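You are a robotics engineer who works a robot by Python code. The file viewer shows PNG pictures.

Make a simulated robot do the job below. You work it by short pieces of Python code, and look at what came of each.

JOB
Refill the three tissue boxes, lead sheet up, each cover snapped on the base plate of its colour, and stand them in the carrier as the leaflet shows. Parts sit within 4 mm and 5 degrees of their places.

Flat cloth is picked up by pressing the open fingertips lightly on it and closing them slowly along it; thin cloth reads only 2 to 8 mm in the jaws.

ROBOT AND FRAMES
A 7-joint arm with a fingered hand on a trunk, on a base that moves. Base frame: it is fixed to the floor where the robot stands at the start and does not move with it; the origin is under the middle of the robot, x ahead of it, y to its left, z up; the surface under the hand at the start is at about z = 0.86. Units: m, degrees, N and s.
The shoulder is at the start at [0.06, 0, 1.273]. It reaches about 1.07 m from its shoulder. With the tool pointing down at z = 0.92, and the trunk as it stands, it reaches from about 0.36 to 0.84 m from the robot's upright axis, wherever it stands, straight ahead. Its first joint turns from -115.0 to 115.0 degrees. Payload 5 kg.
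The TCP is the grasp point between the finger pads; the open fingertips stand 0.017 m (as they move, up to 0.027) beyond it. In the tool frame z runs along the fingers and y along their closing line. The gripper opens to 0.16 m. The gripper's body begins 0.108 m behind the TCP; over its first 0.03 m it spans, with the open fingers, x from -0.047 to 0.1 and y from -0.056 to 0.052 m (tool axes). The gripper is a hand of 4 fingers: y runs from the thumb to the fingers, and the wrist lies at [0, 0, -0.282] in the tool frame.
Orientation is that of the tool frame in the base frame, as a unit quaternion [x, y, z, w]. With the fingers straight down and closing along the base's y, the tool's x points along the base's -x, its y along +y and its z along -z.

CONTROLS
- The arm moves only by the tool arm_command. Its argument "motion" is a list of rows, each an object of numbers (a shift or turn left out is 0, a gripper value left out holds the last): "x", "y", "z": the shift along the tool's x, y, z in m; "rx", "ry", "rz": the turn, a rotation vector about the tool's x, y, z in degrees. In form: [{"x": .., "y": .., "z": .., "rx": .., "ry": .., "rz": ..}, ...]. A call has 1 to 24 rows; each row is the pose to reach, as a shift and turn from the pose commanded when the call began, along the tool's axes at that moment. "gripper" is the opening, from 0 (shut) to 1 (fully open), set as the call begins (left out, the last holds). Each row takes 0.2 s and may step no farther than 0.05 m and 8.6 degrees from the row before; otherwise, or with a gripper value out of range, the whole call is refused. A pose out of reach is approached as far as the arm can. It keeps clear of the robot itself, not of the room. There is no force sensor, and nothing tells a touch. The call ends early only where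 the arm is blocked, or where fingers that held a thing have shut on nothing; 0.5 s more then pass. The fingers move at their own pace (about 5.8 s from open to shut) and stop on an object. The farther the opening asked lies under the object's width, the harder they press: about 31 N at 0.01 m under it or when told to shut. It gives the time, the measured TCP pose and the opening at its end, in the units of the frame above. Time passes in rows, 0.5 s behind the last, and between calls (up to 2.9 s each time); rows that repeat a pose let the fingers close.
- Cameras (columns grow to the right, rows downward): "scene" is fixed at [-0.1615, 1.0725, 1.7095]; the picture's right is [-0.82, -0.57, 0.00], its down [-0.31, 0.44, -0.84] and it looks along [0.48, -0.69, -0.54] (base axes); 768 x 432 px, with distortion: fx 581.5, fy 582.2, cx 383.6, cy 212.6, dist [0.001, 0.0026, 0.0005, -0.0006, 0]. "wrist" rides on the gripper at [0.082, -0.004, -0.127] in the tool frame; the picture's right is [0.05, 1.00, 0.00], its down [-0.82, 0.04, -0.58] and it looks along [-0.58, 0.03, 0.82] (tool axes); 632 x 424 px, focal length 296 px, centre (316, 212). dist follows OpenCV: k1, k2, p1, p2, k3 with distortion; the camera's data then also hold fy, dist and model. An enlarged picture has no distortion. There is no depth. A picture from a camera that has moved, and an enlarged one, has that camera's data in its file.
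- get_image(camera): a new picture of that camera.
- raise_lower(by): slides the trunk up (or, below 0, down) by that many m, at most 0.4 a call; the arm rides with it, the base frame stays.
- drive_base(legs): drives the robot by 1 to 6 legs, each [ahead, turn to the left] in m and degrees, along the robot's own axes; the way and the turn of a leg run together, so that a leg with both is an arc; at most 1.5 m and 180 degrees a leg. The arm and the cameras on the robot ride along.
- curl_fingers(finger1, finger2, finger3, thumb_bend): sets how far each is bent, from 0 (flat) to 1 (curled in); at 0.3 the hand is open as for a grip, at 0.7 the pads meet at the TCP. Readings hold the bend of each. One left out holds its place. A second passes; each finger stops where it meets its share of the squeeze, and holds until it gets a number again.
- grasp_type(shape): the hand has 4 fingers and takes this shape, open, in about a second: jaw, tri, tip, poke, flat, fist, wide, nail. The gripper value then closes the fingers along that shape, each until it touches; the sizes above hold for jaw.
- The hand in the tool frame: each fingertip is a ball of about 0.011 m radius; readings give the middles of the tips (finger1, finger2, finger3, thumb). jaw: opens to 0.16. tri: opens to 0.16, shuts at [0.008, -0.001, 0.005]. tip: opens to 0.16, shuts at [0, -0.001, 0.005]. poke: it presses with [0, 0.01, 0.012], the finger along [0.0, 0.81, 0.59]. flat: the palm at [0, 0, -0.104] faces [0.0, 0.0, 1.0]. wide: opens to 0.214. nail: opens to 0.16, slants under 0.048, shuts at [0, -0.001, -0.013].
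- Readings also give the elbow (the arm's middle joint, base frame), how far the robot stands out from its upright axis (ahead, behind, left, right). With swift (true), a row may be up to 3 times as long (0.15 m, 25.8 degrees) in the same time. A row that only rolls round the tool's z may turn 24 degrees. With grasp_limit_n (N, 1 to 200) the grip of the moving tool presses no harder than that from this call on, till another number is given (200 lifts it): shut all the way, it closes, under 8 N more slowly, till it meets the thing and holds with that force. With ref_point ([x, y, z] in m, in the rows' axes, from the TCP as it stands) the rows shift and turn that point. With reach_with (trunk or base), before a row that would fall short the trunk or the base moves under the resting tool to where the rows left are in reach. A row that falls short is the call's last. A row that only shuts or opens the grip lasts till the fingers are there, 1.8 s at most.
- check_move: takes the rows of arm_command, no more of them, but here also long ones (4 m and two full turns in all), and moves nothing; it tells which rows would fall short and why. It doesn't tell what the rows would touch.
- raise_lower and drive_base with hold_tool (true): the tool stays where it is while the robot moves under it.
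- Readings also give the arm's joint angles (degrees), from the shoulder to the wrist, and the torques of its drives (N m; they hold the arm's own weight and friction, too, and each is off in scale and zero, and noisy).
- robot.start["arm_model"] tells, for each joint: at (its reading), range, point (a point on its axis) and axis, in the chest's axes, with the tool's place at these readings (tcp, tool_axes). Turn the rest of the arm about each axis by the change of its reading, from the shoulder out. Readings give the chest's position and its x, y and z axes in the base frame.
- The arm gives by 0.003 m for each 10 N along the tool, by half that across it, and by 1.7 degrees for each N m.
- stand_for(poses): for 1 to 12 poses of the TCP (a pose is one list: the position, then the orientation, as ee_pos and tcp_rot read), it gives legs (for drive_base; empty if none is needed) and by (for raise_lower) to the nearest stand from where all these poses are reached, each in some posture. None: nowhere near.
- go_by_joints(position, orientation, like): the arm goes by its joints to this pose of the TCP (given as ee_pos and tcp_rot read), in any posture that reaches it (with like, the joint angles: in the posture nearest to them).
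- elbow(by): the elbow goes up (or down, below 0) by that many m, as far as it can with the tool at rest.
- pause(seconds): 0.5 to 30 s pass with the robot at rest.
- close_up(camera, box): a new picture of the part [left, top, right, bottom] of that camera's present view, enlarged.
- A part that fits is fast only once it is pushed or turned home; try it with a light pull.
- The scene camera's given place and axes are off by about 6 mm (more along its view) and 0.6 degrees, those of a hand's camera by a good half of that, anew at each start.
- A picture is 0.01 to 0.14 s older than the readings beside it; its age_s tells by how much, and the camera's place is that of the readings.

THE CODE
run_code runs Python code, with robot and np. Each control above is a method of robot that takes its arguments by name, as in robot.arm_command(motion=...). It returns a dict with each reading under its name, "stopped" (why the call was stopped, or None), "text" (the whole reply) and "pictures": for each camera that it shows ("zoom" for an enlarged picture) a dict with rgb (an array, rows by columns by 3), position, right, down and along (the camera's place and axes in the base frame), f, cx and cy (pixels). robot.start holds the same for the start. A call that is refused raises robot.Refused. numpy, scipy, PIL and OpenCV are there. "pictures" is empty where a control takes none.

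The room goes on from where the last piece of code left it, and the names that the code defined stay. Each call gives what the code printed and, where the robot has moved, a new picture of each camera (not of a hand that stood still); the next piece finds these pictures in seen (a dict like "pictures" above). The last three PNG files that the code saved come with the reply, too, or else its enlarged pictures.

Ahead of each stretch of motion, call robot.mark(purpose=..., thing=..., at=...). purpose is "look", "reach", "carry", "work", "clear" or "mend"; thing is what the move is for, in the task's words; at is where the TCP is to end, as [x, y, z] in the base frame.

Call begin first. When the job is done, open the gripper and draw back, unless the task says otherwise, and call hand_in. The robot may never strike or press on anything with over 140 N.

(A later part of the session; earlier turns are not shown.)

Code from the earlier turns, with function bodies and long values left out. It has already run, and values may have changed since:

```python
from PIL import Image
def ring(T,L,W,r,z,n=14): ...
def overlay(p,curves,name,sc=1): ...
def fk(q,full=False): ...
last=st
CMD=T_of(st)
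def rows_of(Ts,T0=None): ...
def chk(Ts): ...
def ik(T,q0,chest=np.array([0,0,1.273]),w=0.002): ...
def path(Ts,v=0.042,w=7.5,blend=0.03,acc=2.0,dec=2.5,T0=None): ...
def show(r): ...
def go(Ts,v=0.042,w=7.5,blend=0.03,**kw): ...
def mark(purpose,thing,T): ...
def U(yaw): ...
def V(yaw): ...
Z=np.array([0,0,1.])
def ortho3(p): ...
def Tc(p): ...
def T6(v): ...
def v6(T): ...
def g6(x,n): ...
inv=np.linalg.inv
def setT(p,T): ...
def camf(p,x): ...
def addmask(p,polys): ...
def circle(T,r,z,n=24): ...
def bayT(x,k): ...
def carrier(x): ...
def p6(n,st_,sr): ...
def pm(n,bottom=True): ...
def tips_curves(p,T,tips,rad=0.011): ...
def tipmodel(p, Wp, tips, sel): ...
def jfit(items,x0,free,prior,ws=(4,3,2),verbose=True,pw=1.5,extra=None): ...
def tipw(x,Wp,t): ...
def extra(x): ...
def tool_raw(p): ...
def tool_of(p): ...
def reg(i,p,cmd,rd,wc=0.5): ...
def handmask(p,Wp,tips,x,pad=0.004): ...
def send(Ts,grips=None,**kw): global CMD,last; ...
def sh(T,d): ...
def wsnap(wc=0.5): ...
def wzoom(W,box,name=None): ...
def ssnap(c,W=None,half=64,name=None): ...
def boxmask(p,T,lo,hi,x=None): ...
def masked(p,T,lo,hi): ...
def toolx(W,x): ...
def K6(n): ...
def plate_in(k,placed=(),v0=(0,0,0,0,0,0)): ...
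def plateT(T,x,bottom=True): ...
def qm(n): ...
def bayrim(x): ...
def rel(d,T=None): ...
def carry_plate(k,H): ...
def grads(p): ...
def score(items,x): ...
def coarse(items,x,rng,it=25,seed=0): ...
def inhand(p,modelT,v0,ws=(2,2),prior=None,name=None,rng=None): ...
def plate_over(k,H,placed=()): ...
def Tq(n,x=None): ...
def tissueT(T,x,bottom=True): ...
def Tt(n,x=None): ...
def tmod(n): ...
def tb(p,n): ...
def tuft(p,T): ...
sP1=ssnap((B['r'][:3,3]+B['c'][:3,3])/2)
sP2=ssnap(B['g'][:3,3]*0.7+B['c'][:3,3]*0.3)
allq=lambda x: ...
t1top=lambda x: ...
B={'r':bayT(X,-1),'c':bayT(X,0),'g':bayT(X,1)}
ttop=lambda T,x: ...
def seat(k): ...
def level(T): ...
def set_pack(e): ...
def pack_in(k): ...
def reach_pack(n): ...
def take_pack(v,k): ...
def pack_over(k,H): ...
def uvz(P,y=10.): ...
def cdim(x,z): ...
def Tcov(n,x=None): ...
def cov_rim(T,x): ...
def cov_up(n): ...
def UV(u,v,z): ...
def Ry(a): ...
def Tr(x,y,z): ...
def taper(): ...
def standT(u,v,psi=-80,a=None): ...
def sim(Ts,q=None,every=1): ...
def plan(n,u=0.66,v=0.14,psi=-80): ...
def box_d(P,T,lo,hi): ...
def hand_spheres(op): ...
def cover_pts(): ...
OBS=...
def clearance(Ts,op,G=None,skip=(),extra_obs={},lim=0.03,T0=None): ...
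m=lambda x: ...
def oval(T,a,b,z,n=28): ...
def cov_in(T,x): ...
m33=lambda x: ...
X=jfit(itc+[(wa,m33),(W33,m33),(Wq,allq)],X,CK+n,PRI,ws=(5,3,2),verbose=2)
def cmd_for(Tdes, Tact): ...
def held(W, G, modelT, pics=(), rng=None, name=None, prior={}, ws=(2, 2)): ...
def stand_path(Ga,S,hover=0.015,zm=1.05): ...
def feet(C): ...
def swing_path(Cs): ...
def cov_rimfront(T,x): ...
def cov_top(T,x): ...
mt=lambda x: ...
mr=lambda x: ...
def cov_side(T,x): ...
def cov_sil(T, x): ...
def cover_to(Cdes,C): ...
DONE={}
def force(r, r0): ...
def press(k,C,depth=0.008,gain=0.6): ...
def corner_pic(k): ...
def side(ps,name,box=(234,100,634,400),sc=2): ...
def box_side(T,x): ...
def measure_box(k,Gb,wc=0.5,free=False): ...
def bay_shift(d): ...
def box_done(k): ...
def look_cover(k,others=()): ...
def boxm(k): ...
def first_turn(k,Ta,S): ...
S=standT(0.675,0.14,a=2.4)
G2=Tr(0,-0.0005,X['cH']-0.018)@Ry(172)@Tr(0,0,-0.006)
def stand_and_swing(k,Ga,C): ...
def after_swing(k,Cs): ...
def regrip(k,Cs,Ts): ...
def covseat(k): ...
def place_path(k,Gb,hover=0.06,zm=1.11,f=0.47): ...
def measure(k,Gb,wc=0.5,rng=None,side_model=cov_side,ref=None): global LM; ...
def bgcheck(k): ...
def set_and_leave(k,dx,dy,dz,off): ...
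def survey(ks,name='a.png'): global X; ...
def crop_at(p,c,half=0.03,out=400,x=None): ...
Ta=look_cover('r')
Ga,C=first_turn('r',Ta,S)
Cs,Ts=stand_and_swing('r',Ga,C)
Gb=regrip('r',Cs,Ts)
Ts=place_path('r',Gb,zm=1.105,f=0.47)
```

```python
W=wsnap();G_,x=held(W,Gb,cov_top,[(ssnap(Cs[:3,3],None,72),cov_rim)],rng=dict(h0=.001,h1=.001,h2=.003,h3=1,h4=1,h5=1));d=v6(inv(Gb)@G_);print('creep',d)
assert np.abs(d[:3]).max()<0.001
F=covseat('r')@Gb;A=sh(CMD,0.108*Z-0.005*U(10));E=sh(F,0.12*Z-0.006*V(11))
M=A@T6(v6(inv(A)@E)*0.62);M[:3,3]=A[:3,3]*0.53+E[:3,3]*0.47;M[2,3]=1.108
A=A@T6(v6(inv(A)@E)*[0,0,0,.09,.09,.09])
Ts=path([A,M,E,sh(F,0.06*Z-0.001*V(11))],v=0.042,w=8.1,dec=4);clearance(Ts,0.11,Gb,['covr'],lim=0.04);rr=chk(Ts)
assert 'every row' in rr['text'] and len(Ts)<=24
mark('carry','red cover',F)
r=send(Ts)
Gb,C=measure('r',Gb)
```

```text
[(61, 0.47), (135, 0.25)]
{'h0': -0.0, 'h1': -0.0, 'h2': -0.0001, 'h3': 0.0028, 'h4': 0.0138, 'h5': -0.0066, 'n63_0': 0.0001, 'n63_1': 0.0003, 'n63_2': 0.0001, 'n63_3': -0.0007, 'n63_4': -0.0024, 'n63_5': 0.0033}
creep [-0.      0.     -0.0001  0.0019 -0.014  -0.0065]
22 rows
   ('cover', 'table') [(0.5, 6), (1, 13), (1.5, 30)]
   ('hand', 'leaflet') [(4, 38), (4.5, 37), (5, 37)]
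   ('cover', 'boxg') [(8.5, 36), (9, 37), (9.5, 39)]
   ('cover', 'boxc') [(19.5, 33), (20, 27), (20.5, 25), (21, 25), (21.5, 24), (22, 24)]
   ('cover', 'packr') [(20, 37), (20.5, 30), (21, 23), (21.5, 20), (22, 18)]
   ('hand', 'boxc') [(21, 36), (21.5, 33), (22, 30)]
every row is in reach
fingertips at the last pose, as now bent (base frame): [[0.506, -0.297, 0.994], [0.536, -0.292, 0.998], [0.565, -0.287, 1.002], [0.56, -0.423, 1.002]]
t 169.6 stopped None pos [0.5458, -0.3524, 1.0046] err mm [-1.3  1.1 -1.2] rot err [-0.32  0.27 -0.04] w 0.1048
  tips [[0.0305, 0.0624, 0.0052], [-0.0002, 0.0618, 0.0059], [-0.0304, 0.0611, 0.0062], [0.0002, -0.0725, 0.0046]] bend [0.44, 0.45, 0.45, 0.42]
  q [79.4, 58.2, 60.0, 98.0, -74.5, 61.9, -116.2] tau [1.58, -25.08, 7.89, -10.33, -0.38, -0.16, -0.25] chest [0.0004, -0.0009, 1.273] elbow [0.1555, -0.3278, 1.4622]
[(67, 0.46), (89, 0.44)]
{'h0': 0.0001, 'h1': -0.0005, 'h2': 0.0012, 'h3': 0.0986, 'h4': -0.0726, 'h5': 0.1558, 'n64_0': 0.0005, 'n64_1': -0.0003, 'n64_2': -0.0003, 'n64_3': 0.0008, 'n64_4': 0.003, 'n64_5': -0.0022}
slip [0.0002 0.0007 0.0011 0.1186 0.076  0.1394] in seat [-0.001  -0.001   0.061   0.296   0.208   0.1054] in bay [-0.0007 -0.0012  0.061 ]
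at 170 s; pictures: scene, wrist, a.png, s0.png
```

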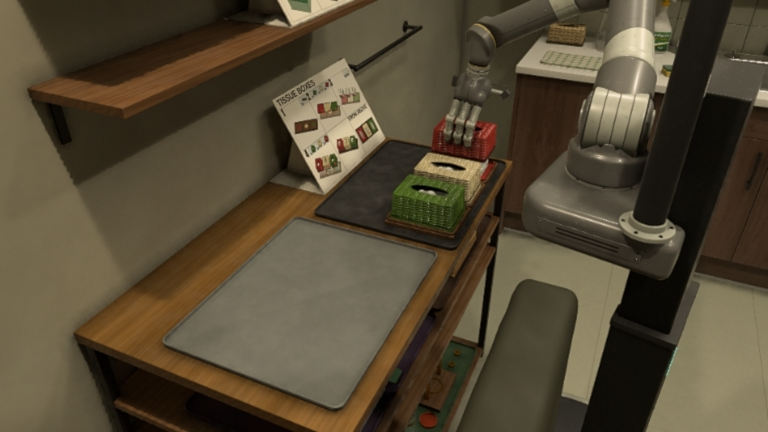

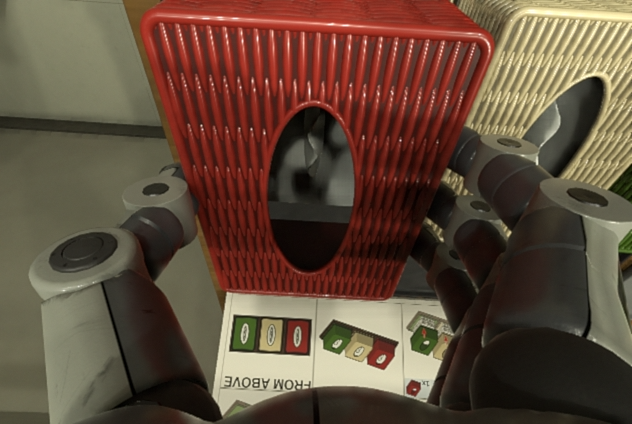

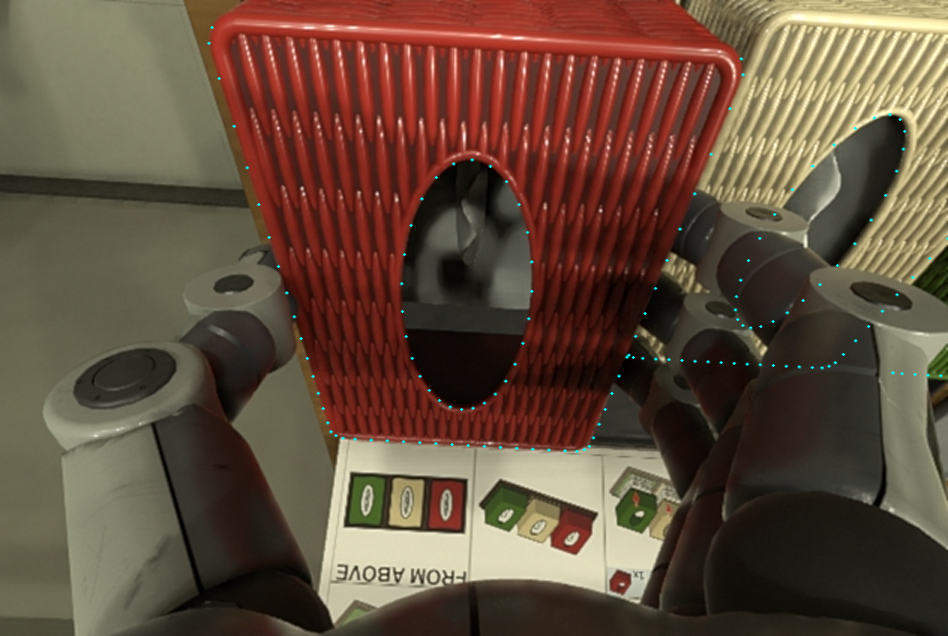

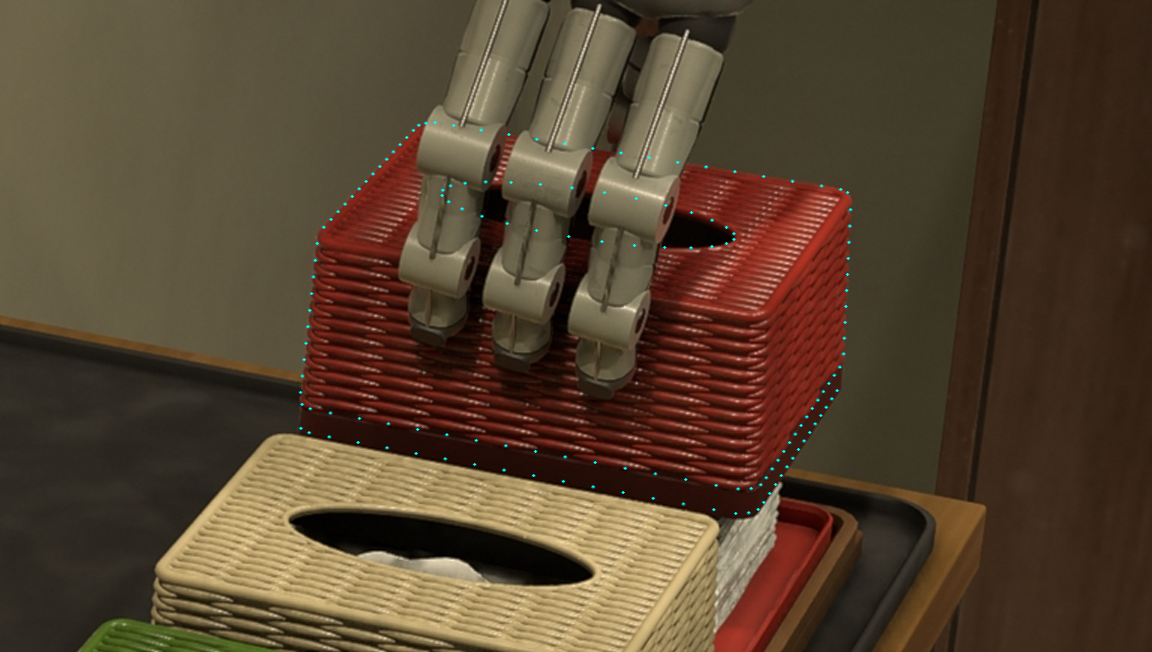

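```python
bgcheck('r')
r=go([cover_to(sh(covseat('r'),0.012*Z-0.0004*V(11)),C)],v=0.016)
Gb,C=measure('r',Gb)
```

```text
[(12, 0.51)]
{'n64_0': 0.0007, 'n64_1': -0.0008, 'n64_2': -0.0}
by neighbours [-0.0002 -0.0006 -0.0003]
t 170.8 stopped None pos [0.5474, -0.3512, 0.9559] err mm [-0.2  1.3 -0.8] rot err [-0.04  0.3  -0.15] w 0.1048
  tips [[0.0305, 0.0624, 0.0052], [-0.0002, 0.0618, 0.0059], [-0.0304, 0.0611, 0.0062], [0.0002, -0.0725, 0.0046]] bend [0.44, 0.45, 0.45, 0.42]
  q [77.8, 62.3, 57.0, 98.2, -78.6, 57.6, -111.8] tau [2.97, -26.29, 8.24, -7.62, -0.26, -0.17, 0.1] chest [-0.0, -0.0001, 1.2739] elbow [0.1673, -0.3412, 1.4327]
[(68, 0.28), (65, 0.29)]
{'h0': -0.0001, 'h1': -0.0004, 'h2': -0.0001, 'h3': -0.2209, 'h4': -0.0085, 'h5': -0.156, 'n65_0': 0.0005, 'n65_1': -0.0, 'n65_2': 0.0, 'n65_3': 0.0005, 'n65_4': 0.003, 'n65_5': -0.0008}
slip [-0.0001  0.0002 -0.0001 -0.2395  0.0061 -0.1258] in seat [ 0.0002 -0.001   0.0119 -0.4293 -0.0654 -0.0001] in bay [ 0.0004 -0.0013  0.0119]
at 171 s; pictures: scene, wrist, a.png, s0.png
```

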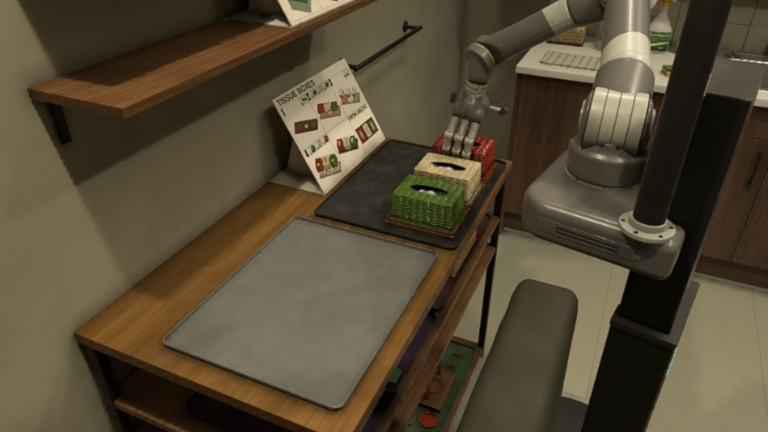

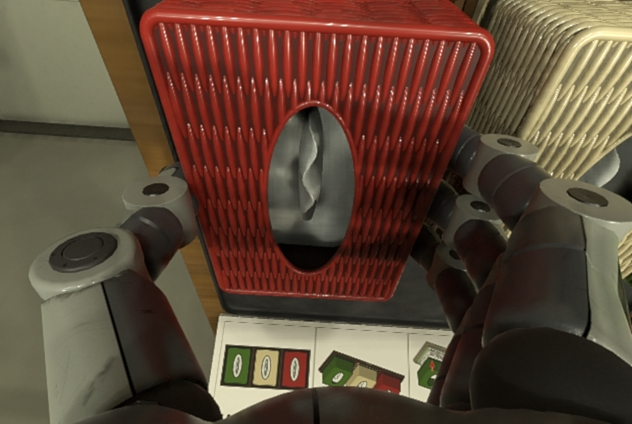

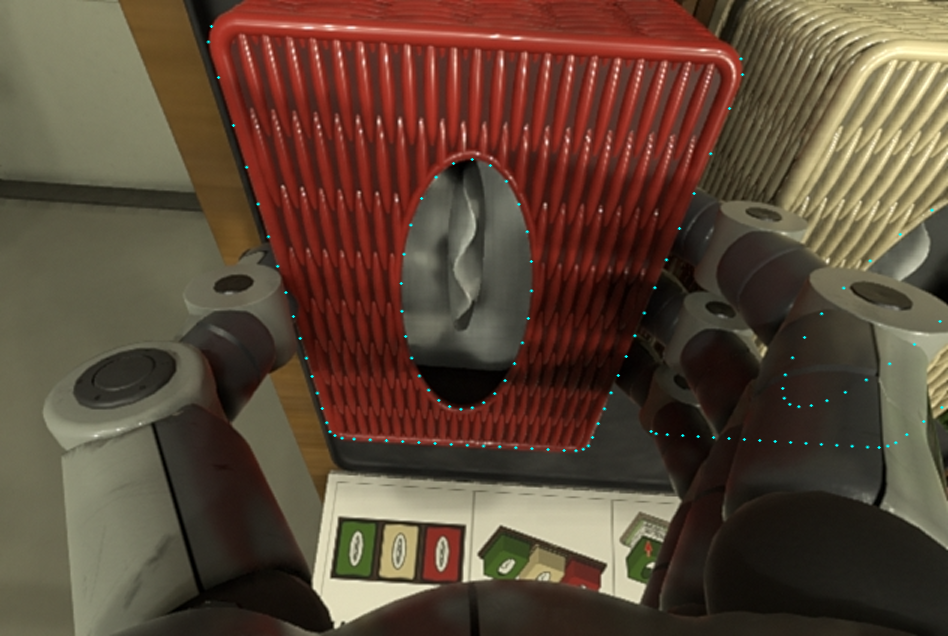

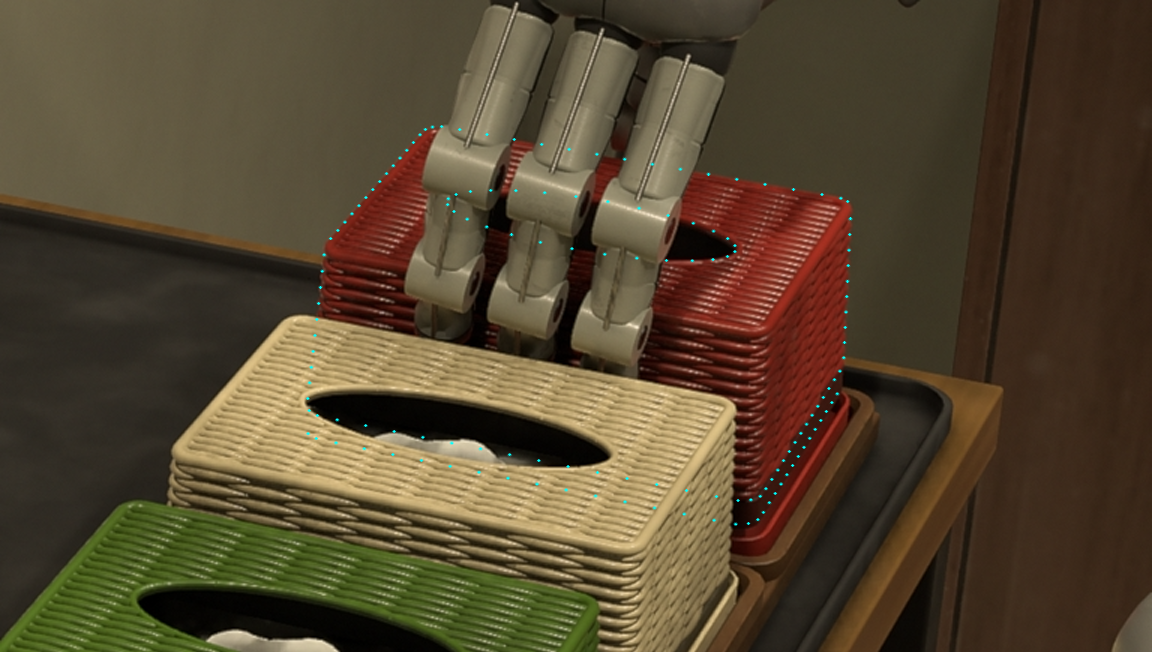

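```python
Fm,r0=press('r',C,depth=0.009,gain=0.8)
pa=corner_pic('r');side([pa],'cmp.png',(184,60,634,400),3)
Gp,Cp=measure('r',Gb,0,rng={'h0':.002,'h1':.002,'h2':.003,'h3':1.5,'h4':1.5,'h5':.7},side_model=box_side)
```

```text
t 172.5 stopped None pos [0.5467, -0.3522, 0.9445] err mm [-0.8 -0.2  8.7] rot err [-0.21 -0.38 -0.15] w 0.1047
  tips [[0.0305, 0.0624, 0.0052], [-0.0002, 0.0618, 0.0059], [-0.03, 0.0622, 0.0062], [0.0002, -0.0725, 0.0046]] bend [0.44, 0.45, 0.45, 0.42]
  q [77.6, 63.6, 56.1, 97.8, -78.7, 56.1, -111.6] tau [1.19, -16.7, 3.53, -3.46, -0.12, 0.21, -0.3] chest [-0.002, 0.0005, 1.275] elbow [0.1682, -0.343, 1.4255]
force [-2.1863 -1.9202 19.3343]
[(66, 0.4), (57, 0.2)]
{'h0': -0.0004, 'h1': 0.0, 'h2': 0.0008, 'h3': 0.0748, 'h4': 0.387, 'h5': -0.152, 'n66_0': 0.0005, 'n66_1': -0.0, 'n66_2': 0.0003, 'n66_3': 0.0002, 'n66_4': 0.0022, 'n66_5': 0.0033}
slip [ 0.0001  0.0001  0.0008  0.0532 -0.3909 -0.1512] in seat [ 0.     -0.0012  0.0006  0.0126 -0.2234 -0.1599] in bay [ 0.0003 -0.0014  0.0006]
at 173 s; pictures: scene, wrist, cmp.png, a.png, s0.png
```

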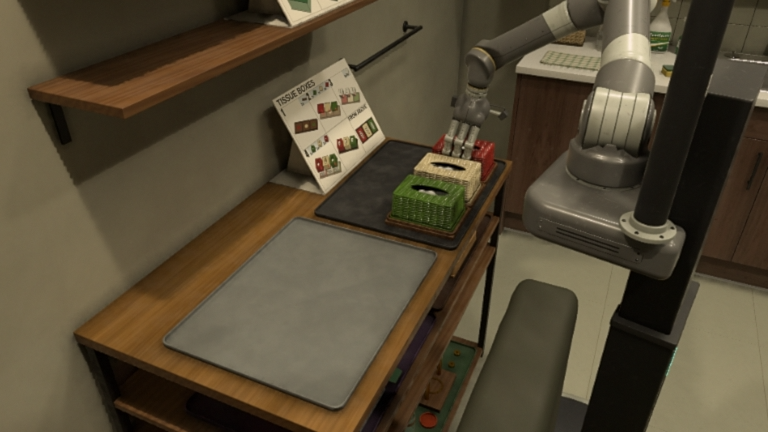

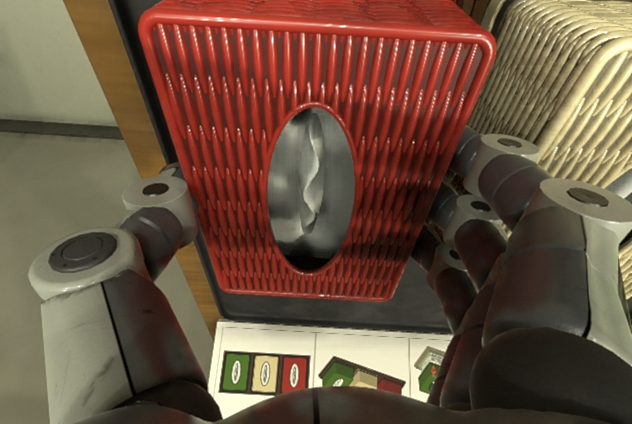

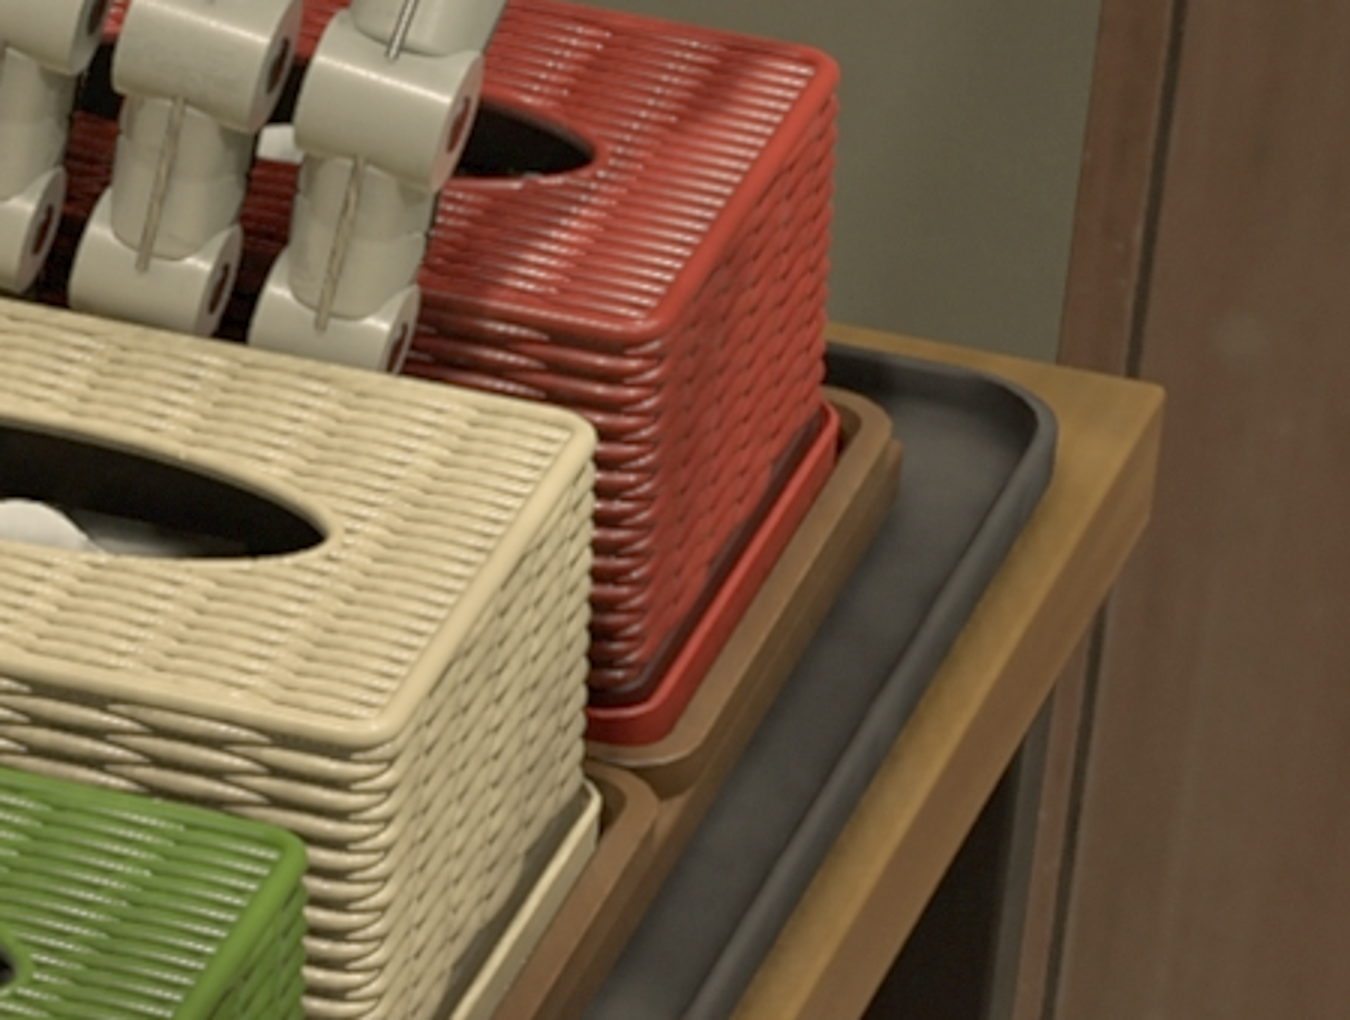

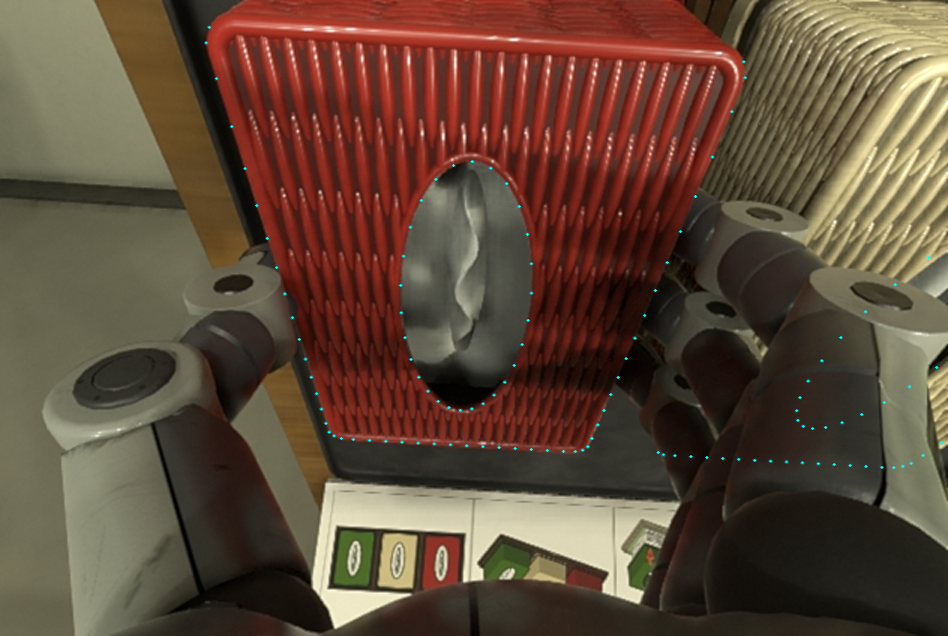

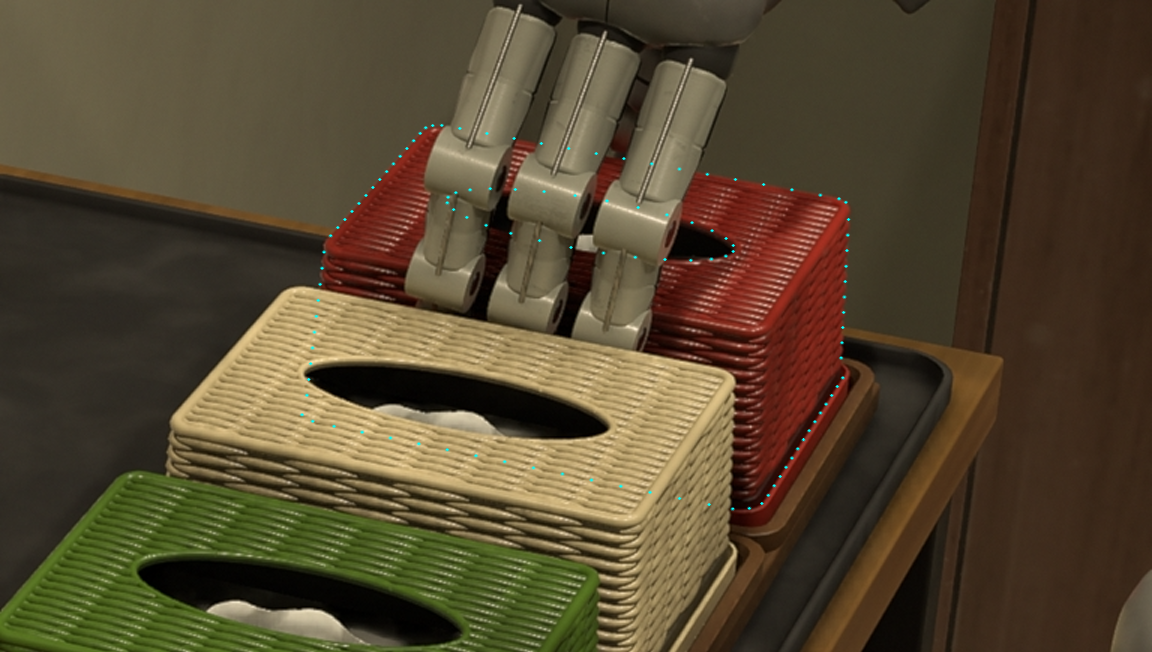

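```python
mark('work','red cover',sh(Fm,0.0045*Z))
r=send([sh(Fm,z*Z) for z in(-0.004,0.0015,0.0045)]);print(force(r,r0))
pb=corner_pic('r')
Gb,C=measure('r',Gb,rng={'h0':.0015,'h1':.0015,'h2':.002,'h3':1,'h4':1,'h5':.7},side_model=box_side)
print('tool in cover',Gb[:3,3])
rows=[]
for yy in(0.0605,-0.0605):
    c=(B['r']@[-0.0825,yy,0.0099,1])[:3];rows.append(np.concatenate([crop_at(p,c,0.02) for p in(sP1,pa,pb)],1))
Image.fromarray(np.concatenate(rows,0)).save('cmp.png')
```

```text
t 173.5 stopped None pos [0.5458, -0.3514, 0.9498] err mm [-1.7  0.6  0.5] rot err [ 0.01 -0.24 -0.05] w 0.1048
  tips [[0.0305, 0.0624, 0.0052], [-0.0002, 0.0618, 0.0059], [-0.03, 0.0622, 0.0062], [0.0002, -0.0725, 0.0046]] bend [0.44, 0.44, 0.45, 0.42]
  q [77.7, 62.8, 56.3, 98.2, -78.2, 56.2, -111.7] tau [2.2, -26.4, 8.34, -9.08, -0.33, -0.21, -0.02] chest [0.0002, 0.0002, 1.274] elbow [0.1646, -0.3374, 1.4291]
[-0.8148  0.4789 -0.1481]
[(67, 0.34), (58, 0.23)]
{'h0': 0.0002, 'h1': -0.0001, 'h2': 0.0, 'h3': -0.0186, 'h4': -0.0639, 'h5': -0.1223, 'n67_0': 0.0003, 'n67_1': 0.0001, 'n67_2': 0.0005, 'n67_3': -0.001, 'n67_4': 0.002, 'n67_5': 0.0018}
slip [ 0.0001  0.     -0.     -0.0344  0.0611 -0.1203] in seat [ 0.0001 -0.0004  0.004  -0.1268 -0.4828 -0.11  ] in bay [ 0.0004 -0.0006  0.004 ]
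tool in cover [-0.0001  0.0051  0.0633]
at 173 s; pictures: scene, wrist, a.png, s0.png, cmp.png
```

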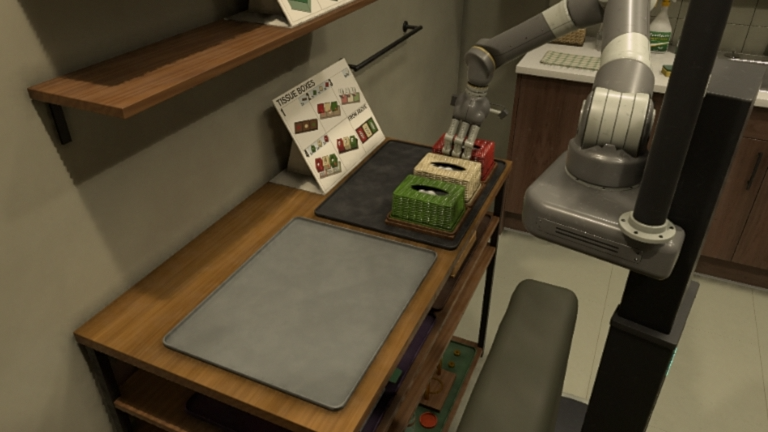

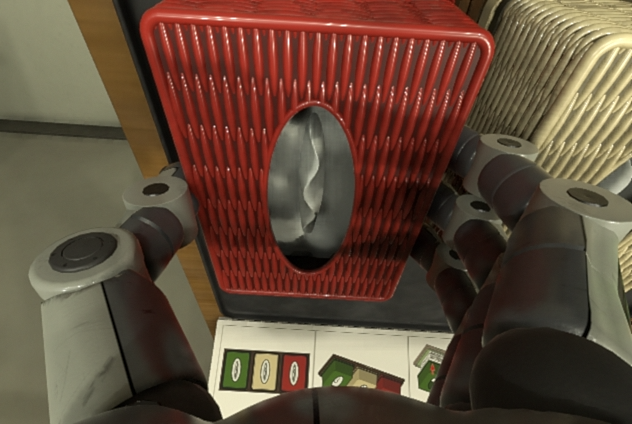

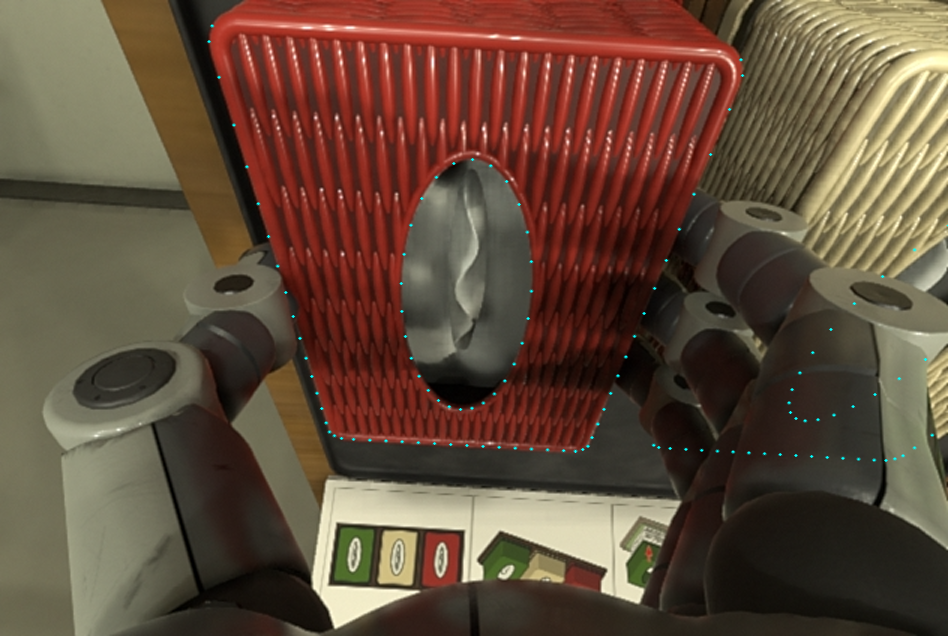

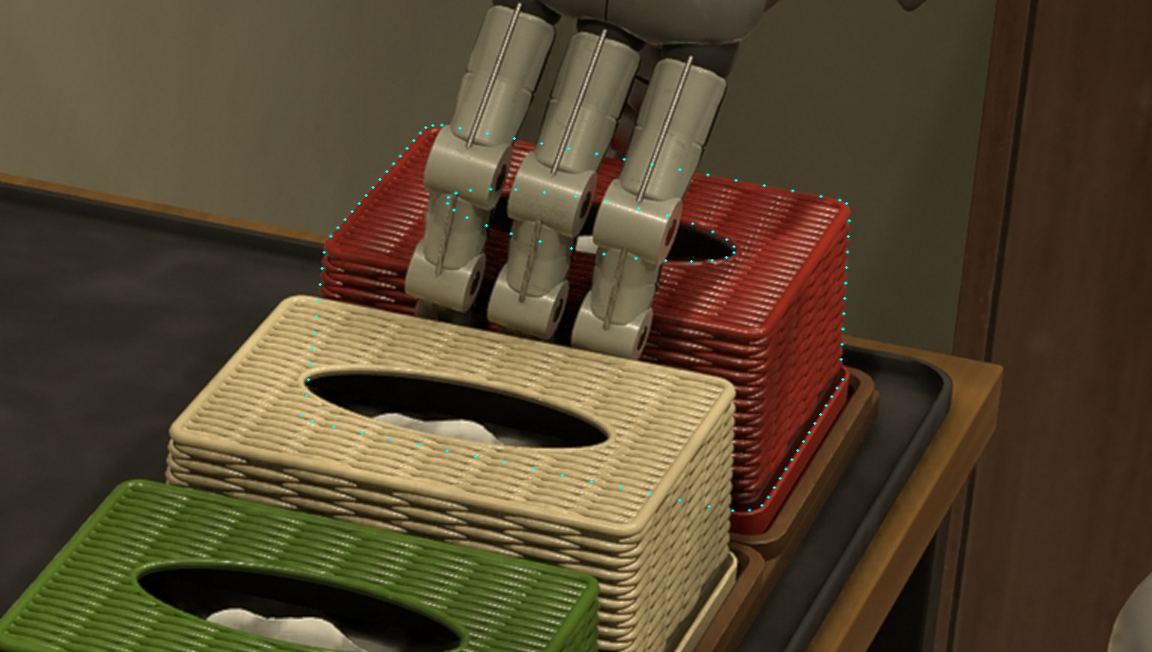

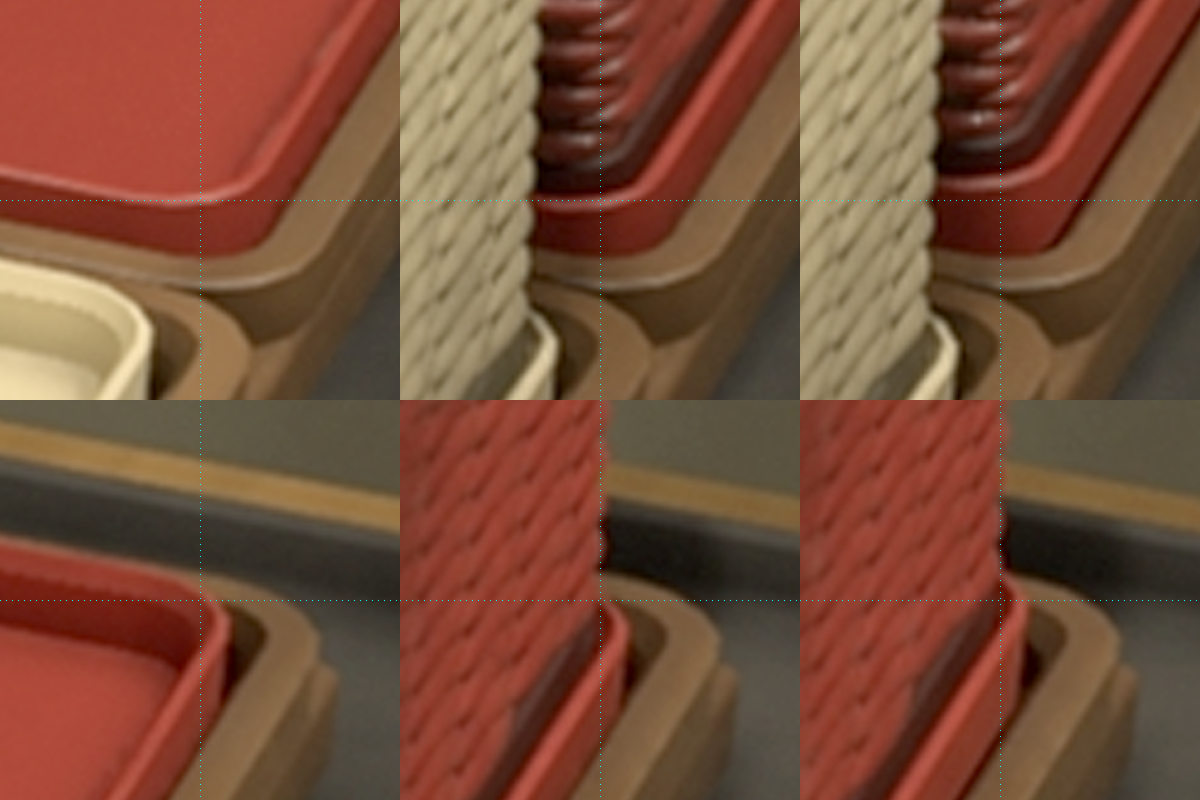

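```python
g=bay_shift([-0.0002,0.0002,-0.0042]);mark('carry','red tissue box',g)
r=send([bay_shift([-0.0002,0.0002,-0.002]),g])
off=0.0032
mark('clear','red tissue box',bay_shift([0,-off,0.05]))
r=send([bay_shift(d) for d in([0,-0.0011,0],[0,-0.0023,0],[0,-off,0.0008],[0,-off,0.0035],[0,-off,0.011],[0,-off,0.024],[0,-off,0.039],[0,-off,0.05])],gripper=0.76)
survey('gcr')
```

```text
t 174.1 stopped None pos [0.5477, -0.3516, 0.9451] err mm [0.4 0.3 0. ] rot err [ 0.02 -0.36 -0.05] w 0.1048
  tips [[0.0305, 0.0624, 0.0052], [-0.0002, 0.0618, 0.0059], [-0.03, 0.0622, 0.0062], [0.0002, -0.0725, 0.0046]] bend [0.44, 0.44, 0.45, 0.42]
  q [77.6, 63.1, 56.0, 98.2, -78.4, 55.9, -111.4] tau [1.68, -25.73, 9.24, -8.82, -0.33, -0.07, -0.29] chest [0.0001, 0.0001, 1.2741] elbow [0.1671, -0.3409, 1.4295]
t 176.1 stopped None pos [0.5488, -0.3551, 0.9947] err mm [ 0.9 -0.1 -0.4] rot err [ 0.01 -0.24 -0.05] w 0.1212
  tips [[0.03, 0.0708, 0.0051], [0.0004, 0.0706, 0.0062], [-0.03, 0.0707, 0.0058], [-0.0001, -0.0734, 0.0041]] bend [0.4, 0.4, 0.4, 0.4]
  q [79.3, 59.3, 59.7, 98.0, -75.6, 60.5, -115.2] tau [1.58, -24.07, 8.42, -9.87, -0.25, 0.05, -0.09] chest [0.0004, 0.0011, 1.2716] elbow [0.1565, -0.3286, 1.4527]
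[(110, 0.27), (75, 0.37), (55, 0.2)]
{'qgx': 0.4934, 'qgy': -0.07, 'qgyaw': 10.8762, 'qcx': 0.5207, 'qcy': -0.2147, 'qcyaw': 10.3063, 'qrx': 0.5489, 'qry': -0.3597, 'qryaw': 10.7454}
scene g [ 0.0015 -0.001   0.      0.      0.     -0.1008]
scene c [ 0.0007 -0.0019  0.      0.      0.     -0.6706]
scene r [ 0.0008 -0.0034  0.      0.      0.     -0.2315]
[(110, 0.27), (75, 0.29), (55, 0.25), (83, 0.35)]
{'qgx': 0.4934, 'qgy': -0.07, 'qgyaw': 10.8932, 'qcx': 0.5206, 'qcy': -0.2147, 'qcyaw': 10.3116, 'qrx': 0.5487, 'qry': -0.3592, 'qryaw': 10.8442, 'n68_0': -0.0001, 'n68_1': -0.0005, 'n68_2': 0.0005, 'n68_3': 0.0049, 'n68_4': 0.0049, 'n68_5': 0.0014}
both g [ 0.0015 -0.001   0.      0.      0.     -0.0837]
both c [ 0.0007 -0.0019  0.      0.      0.     -0.6654]
both r [ 0.0007 -0.0028  0.      0.      0.     -0.1328]
at 176 s; pictures: scene, wrist, a.png, s0.png
```

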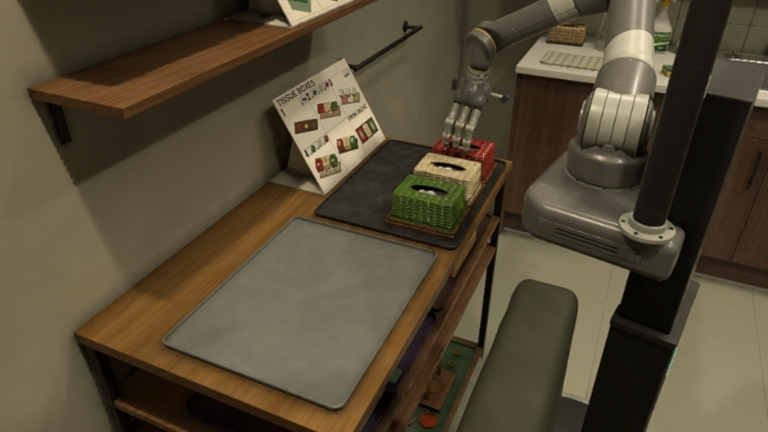

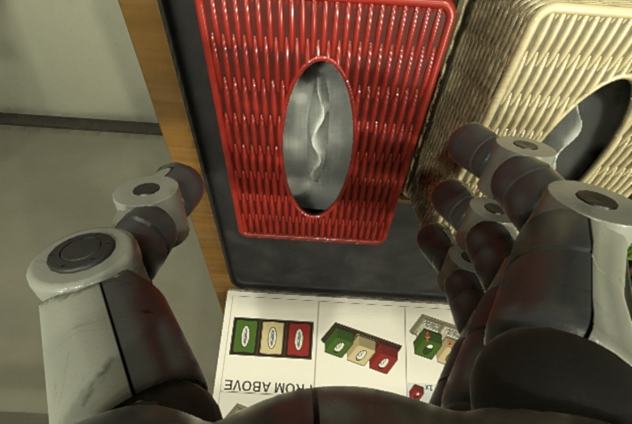

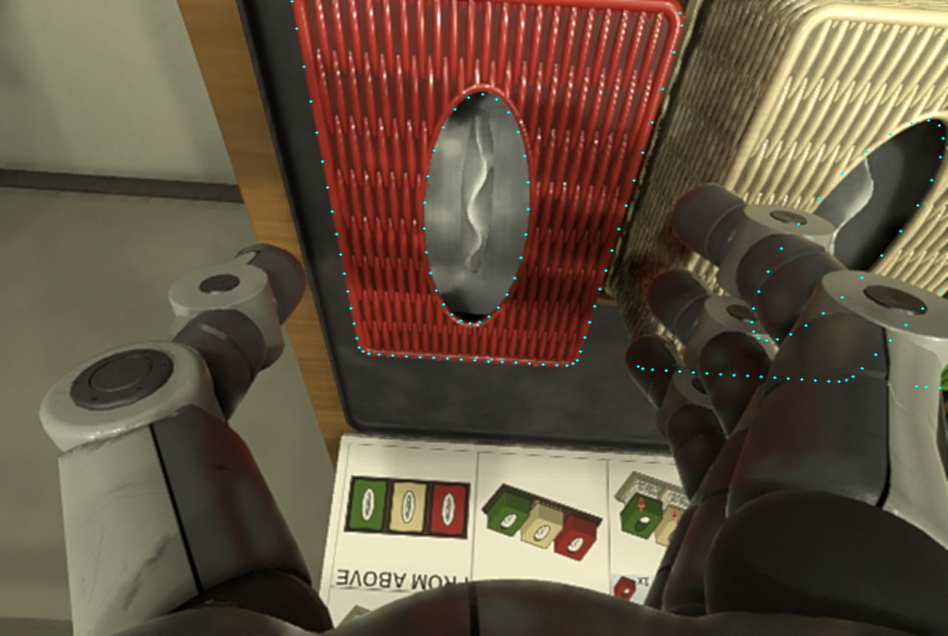

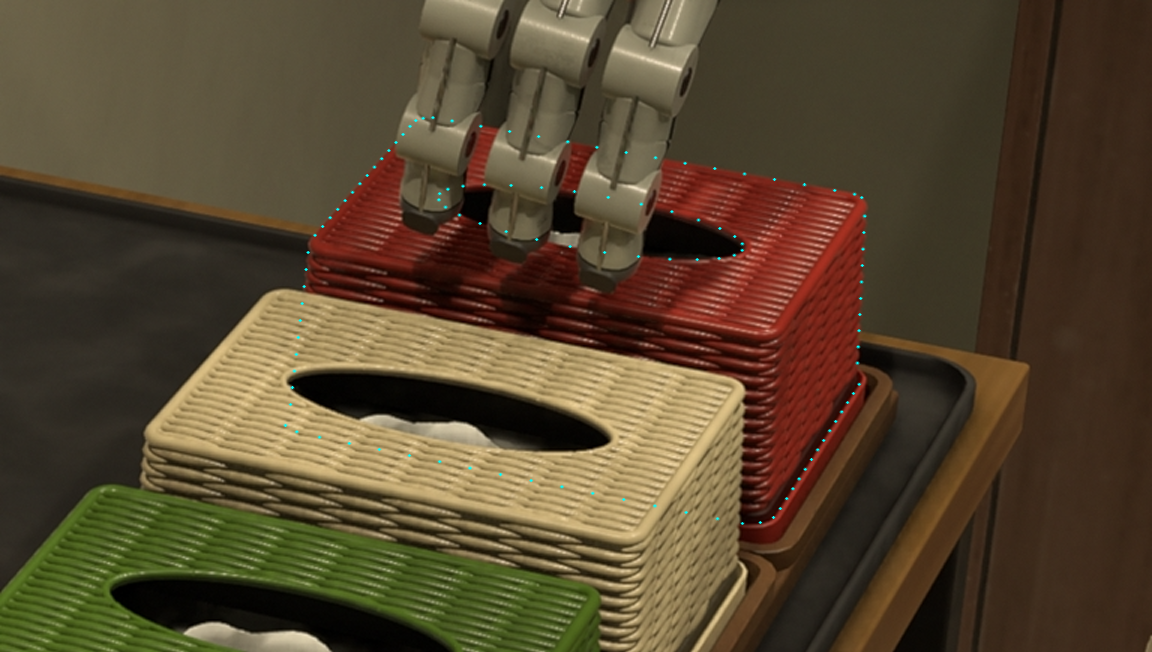

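```python
now=corner_pic('r')
def corners(k,ps,name):
    rows=[]
    for yy in(0.0605,-0.0605):
        c=(B[k]@[-0.0825,yy,0.0099,1])[:3];rows.append(np.concatenate([crop_at(p,c,0.02) for p in ps],1))
    Image.fromarray(np.concatenate(rows,0)).save(name)
corners('r',(sP1,pa,now),'cmp.png')
W=wsnap();wz=wzoom(W,[180,0,470,260]);n=K6('n%d_'%W['id'])
m=lambda x:cov_top(DONE['r'],x)
x=jfit([(wz,m)],X,n[:3],{},ws=(4,3,2),verbose=2)
wl=wzoom(W,[245,50,395,225])
def lead(T):
    t=np.linspace(0,2*np.pi,40);return [(*oval(T,0.039,0.0075,X['sH']),'all')]
overlay(camf(wl,x),lead(Tq('r')@Tr(0,0,0.003))+m(x),'a.png',2)
```

```text
[(78, 0.27)]
{'n69_0': -0.0012, 'n69_1': -0.0007, 'n69_2': 0.001}
at 176 s; pictures: cmp.png, a.png
```

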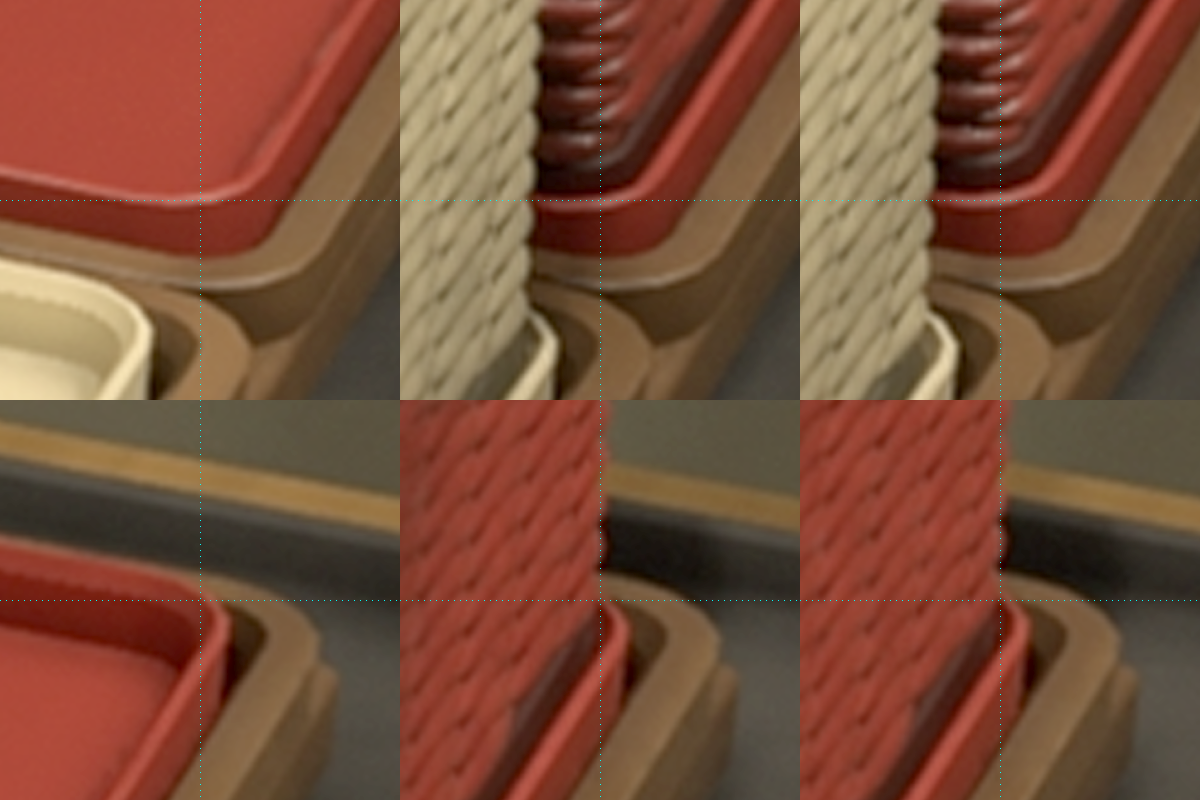

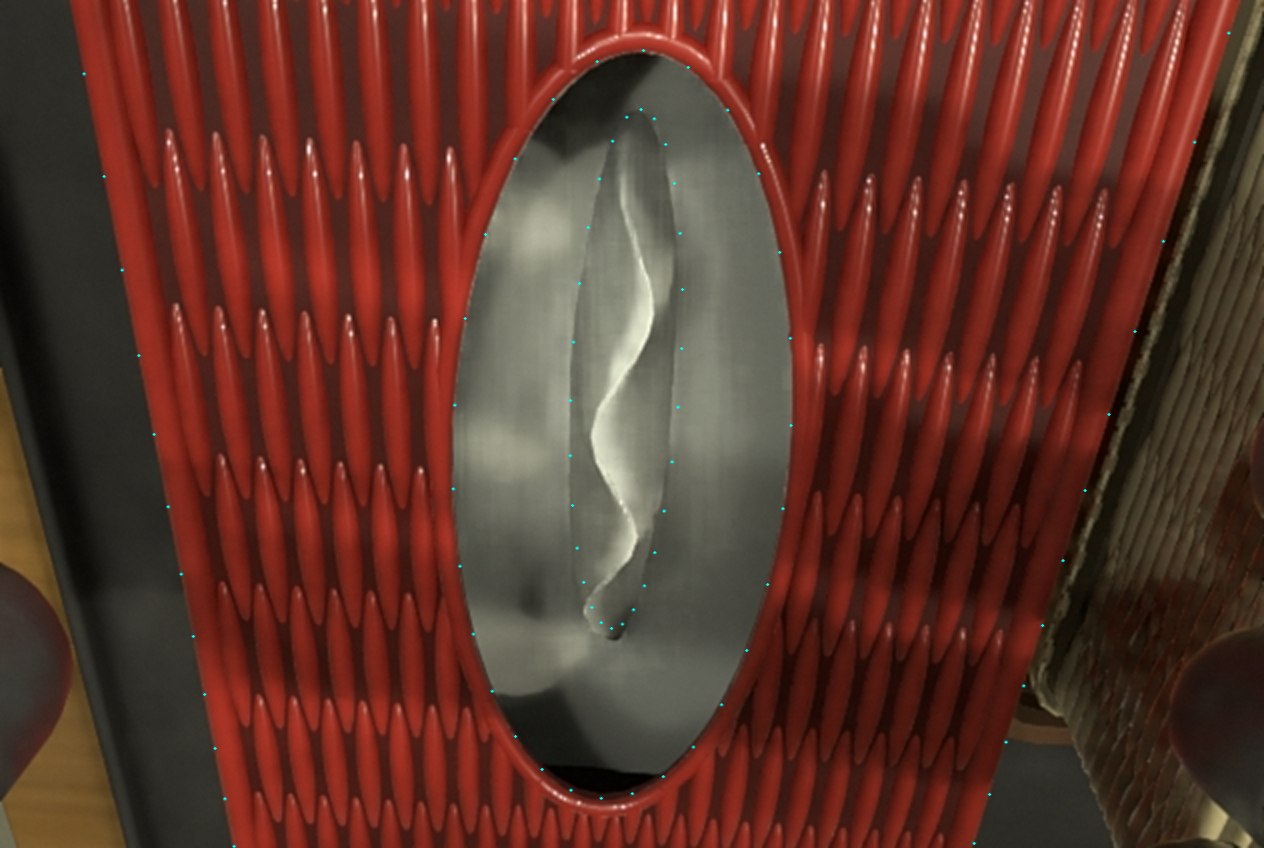

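```python
def rimonly(k):
    def m(x):
        T=Tq(k,x);P,N,Tn=ring(T,x['L'],x['W'],x['r'],x['H'],n=60);L=(P-T[:3,3])@T[:3,:3]
        ok=(L[:,0]<-0.073)|(k=='g')
        a=np.radians(np.linspace(90,180,25));Nn=np.c_[np.cos(a),np.sin(a),0*a];Pc=Nn*x['r']+[-x['L']/2+x['r'],x['W']/2-x['r'],x['H']]
        return [(P[ok],N[ok],Tn[ok],'front'),(Pc@T[:3,:3].T+T[:3,3],Nn@T[:3,:3].T,np.c_[-Nn[:,1],Nn[:,0],0*a]@T[:3,:3].T,'all')]
    return m
for k,ref in(('r',sP1),('c',sP1),('g',sP2)):
    x0={**X,'q%sx'%k:B[k][0,3]+0.0005,'q%sy'%k:B[k][1,3]-0.0005,'q%syaw'%k:X['kyaw']}
    for lab,p in(('bare plate',ref),('now',corner_pic(k))):
        x=jfit([(p,rimonly(k))],x0,['q%sx'%k,'q%sy'%k,'q%syaw'%k],{},ws=(1.5,1.5),verbose=False);e=v6(inv(B[k])@Tq(k,x));print(k,lab,(e[:2]*1000).round(1),round(e[5],2))
x=jfit([(wz,m)],X,n[:3],{},ws=(4,3,2),verbose=False);print('tool in cover',(inv(DONE['r'])@toolx(W,x))[:3,3])
corners('c',(sP1,corner_pic('c')),'c1.png');corners('g',(sP2,corner_pic('g')),'c2.png')
```

```text
r bare plate [ 0.5 -0.2] -0.19
r now [ 0.7 -2. ] -0.2
c bare plate [-2.8 -4.7] -2.77
c now [ 0.6 -0.8] -0.54
g bare plate [-0.3 -0.5] 0.11
g now [ 1.4 -0.9] -0.02
tool in cover [0.0019 0.0034 0.1129]
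at 176 s; pictures: c1.png, c2.png
```

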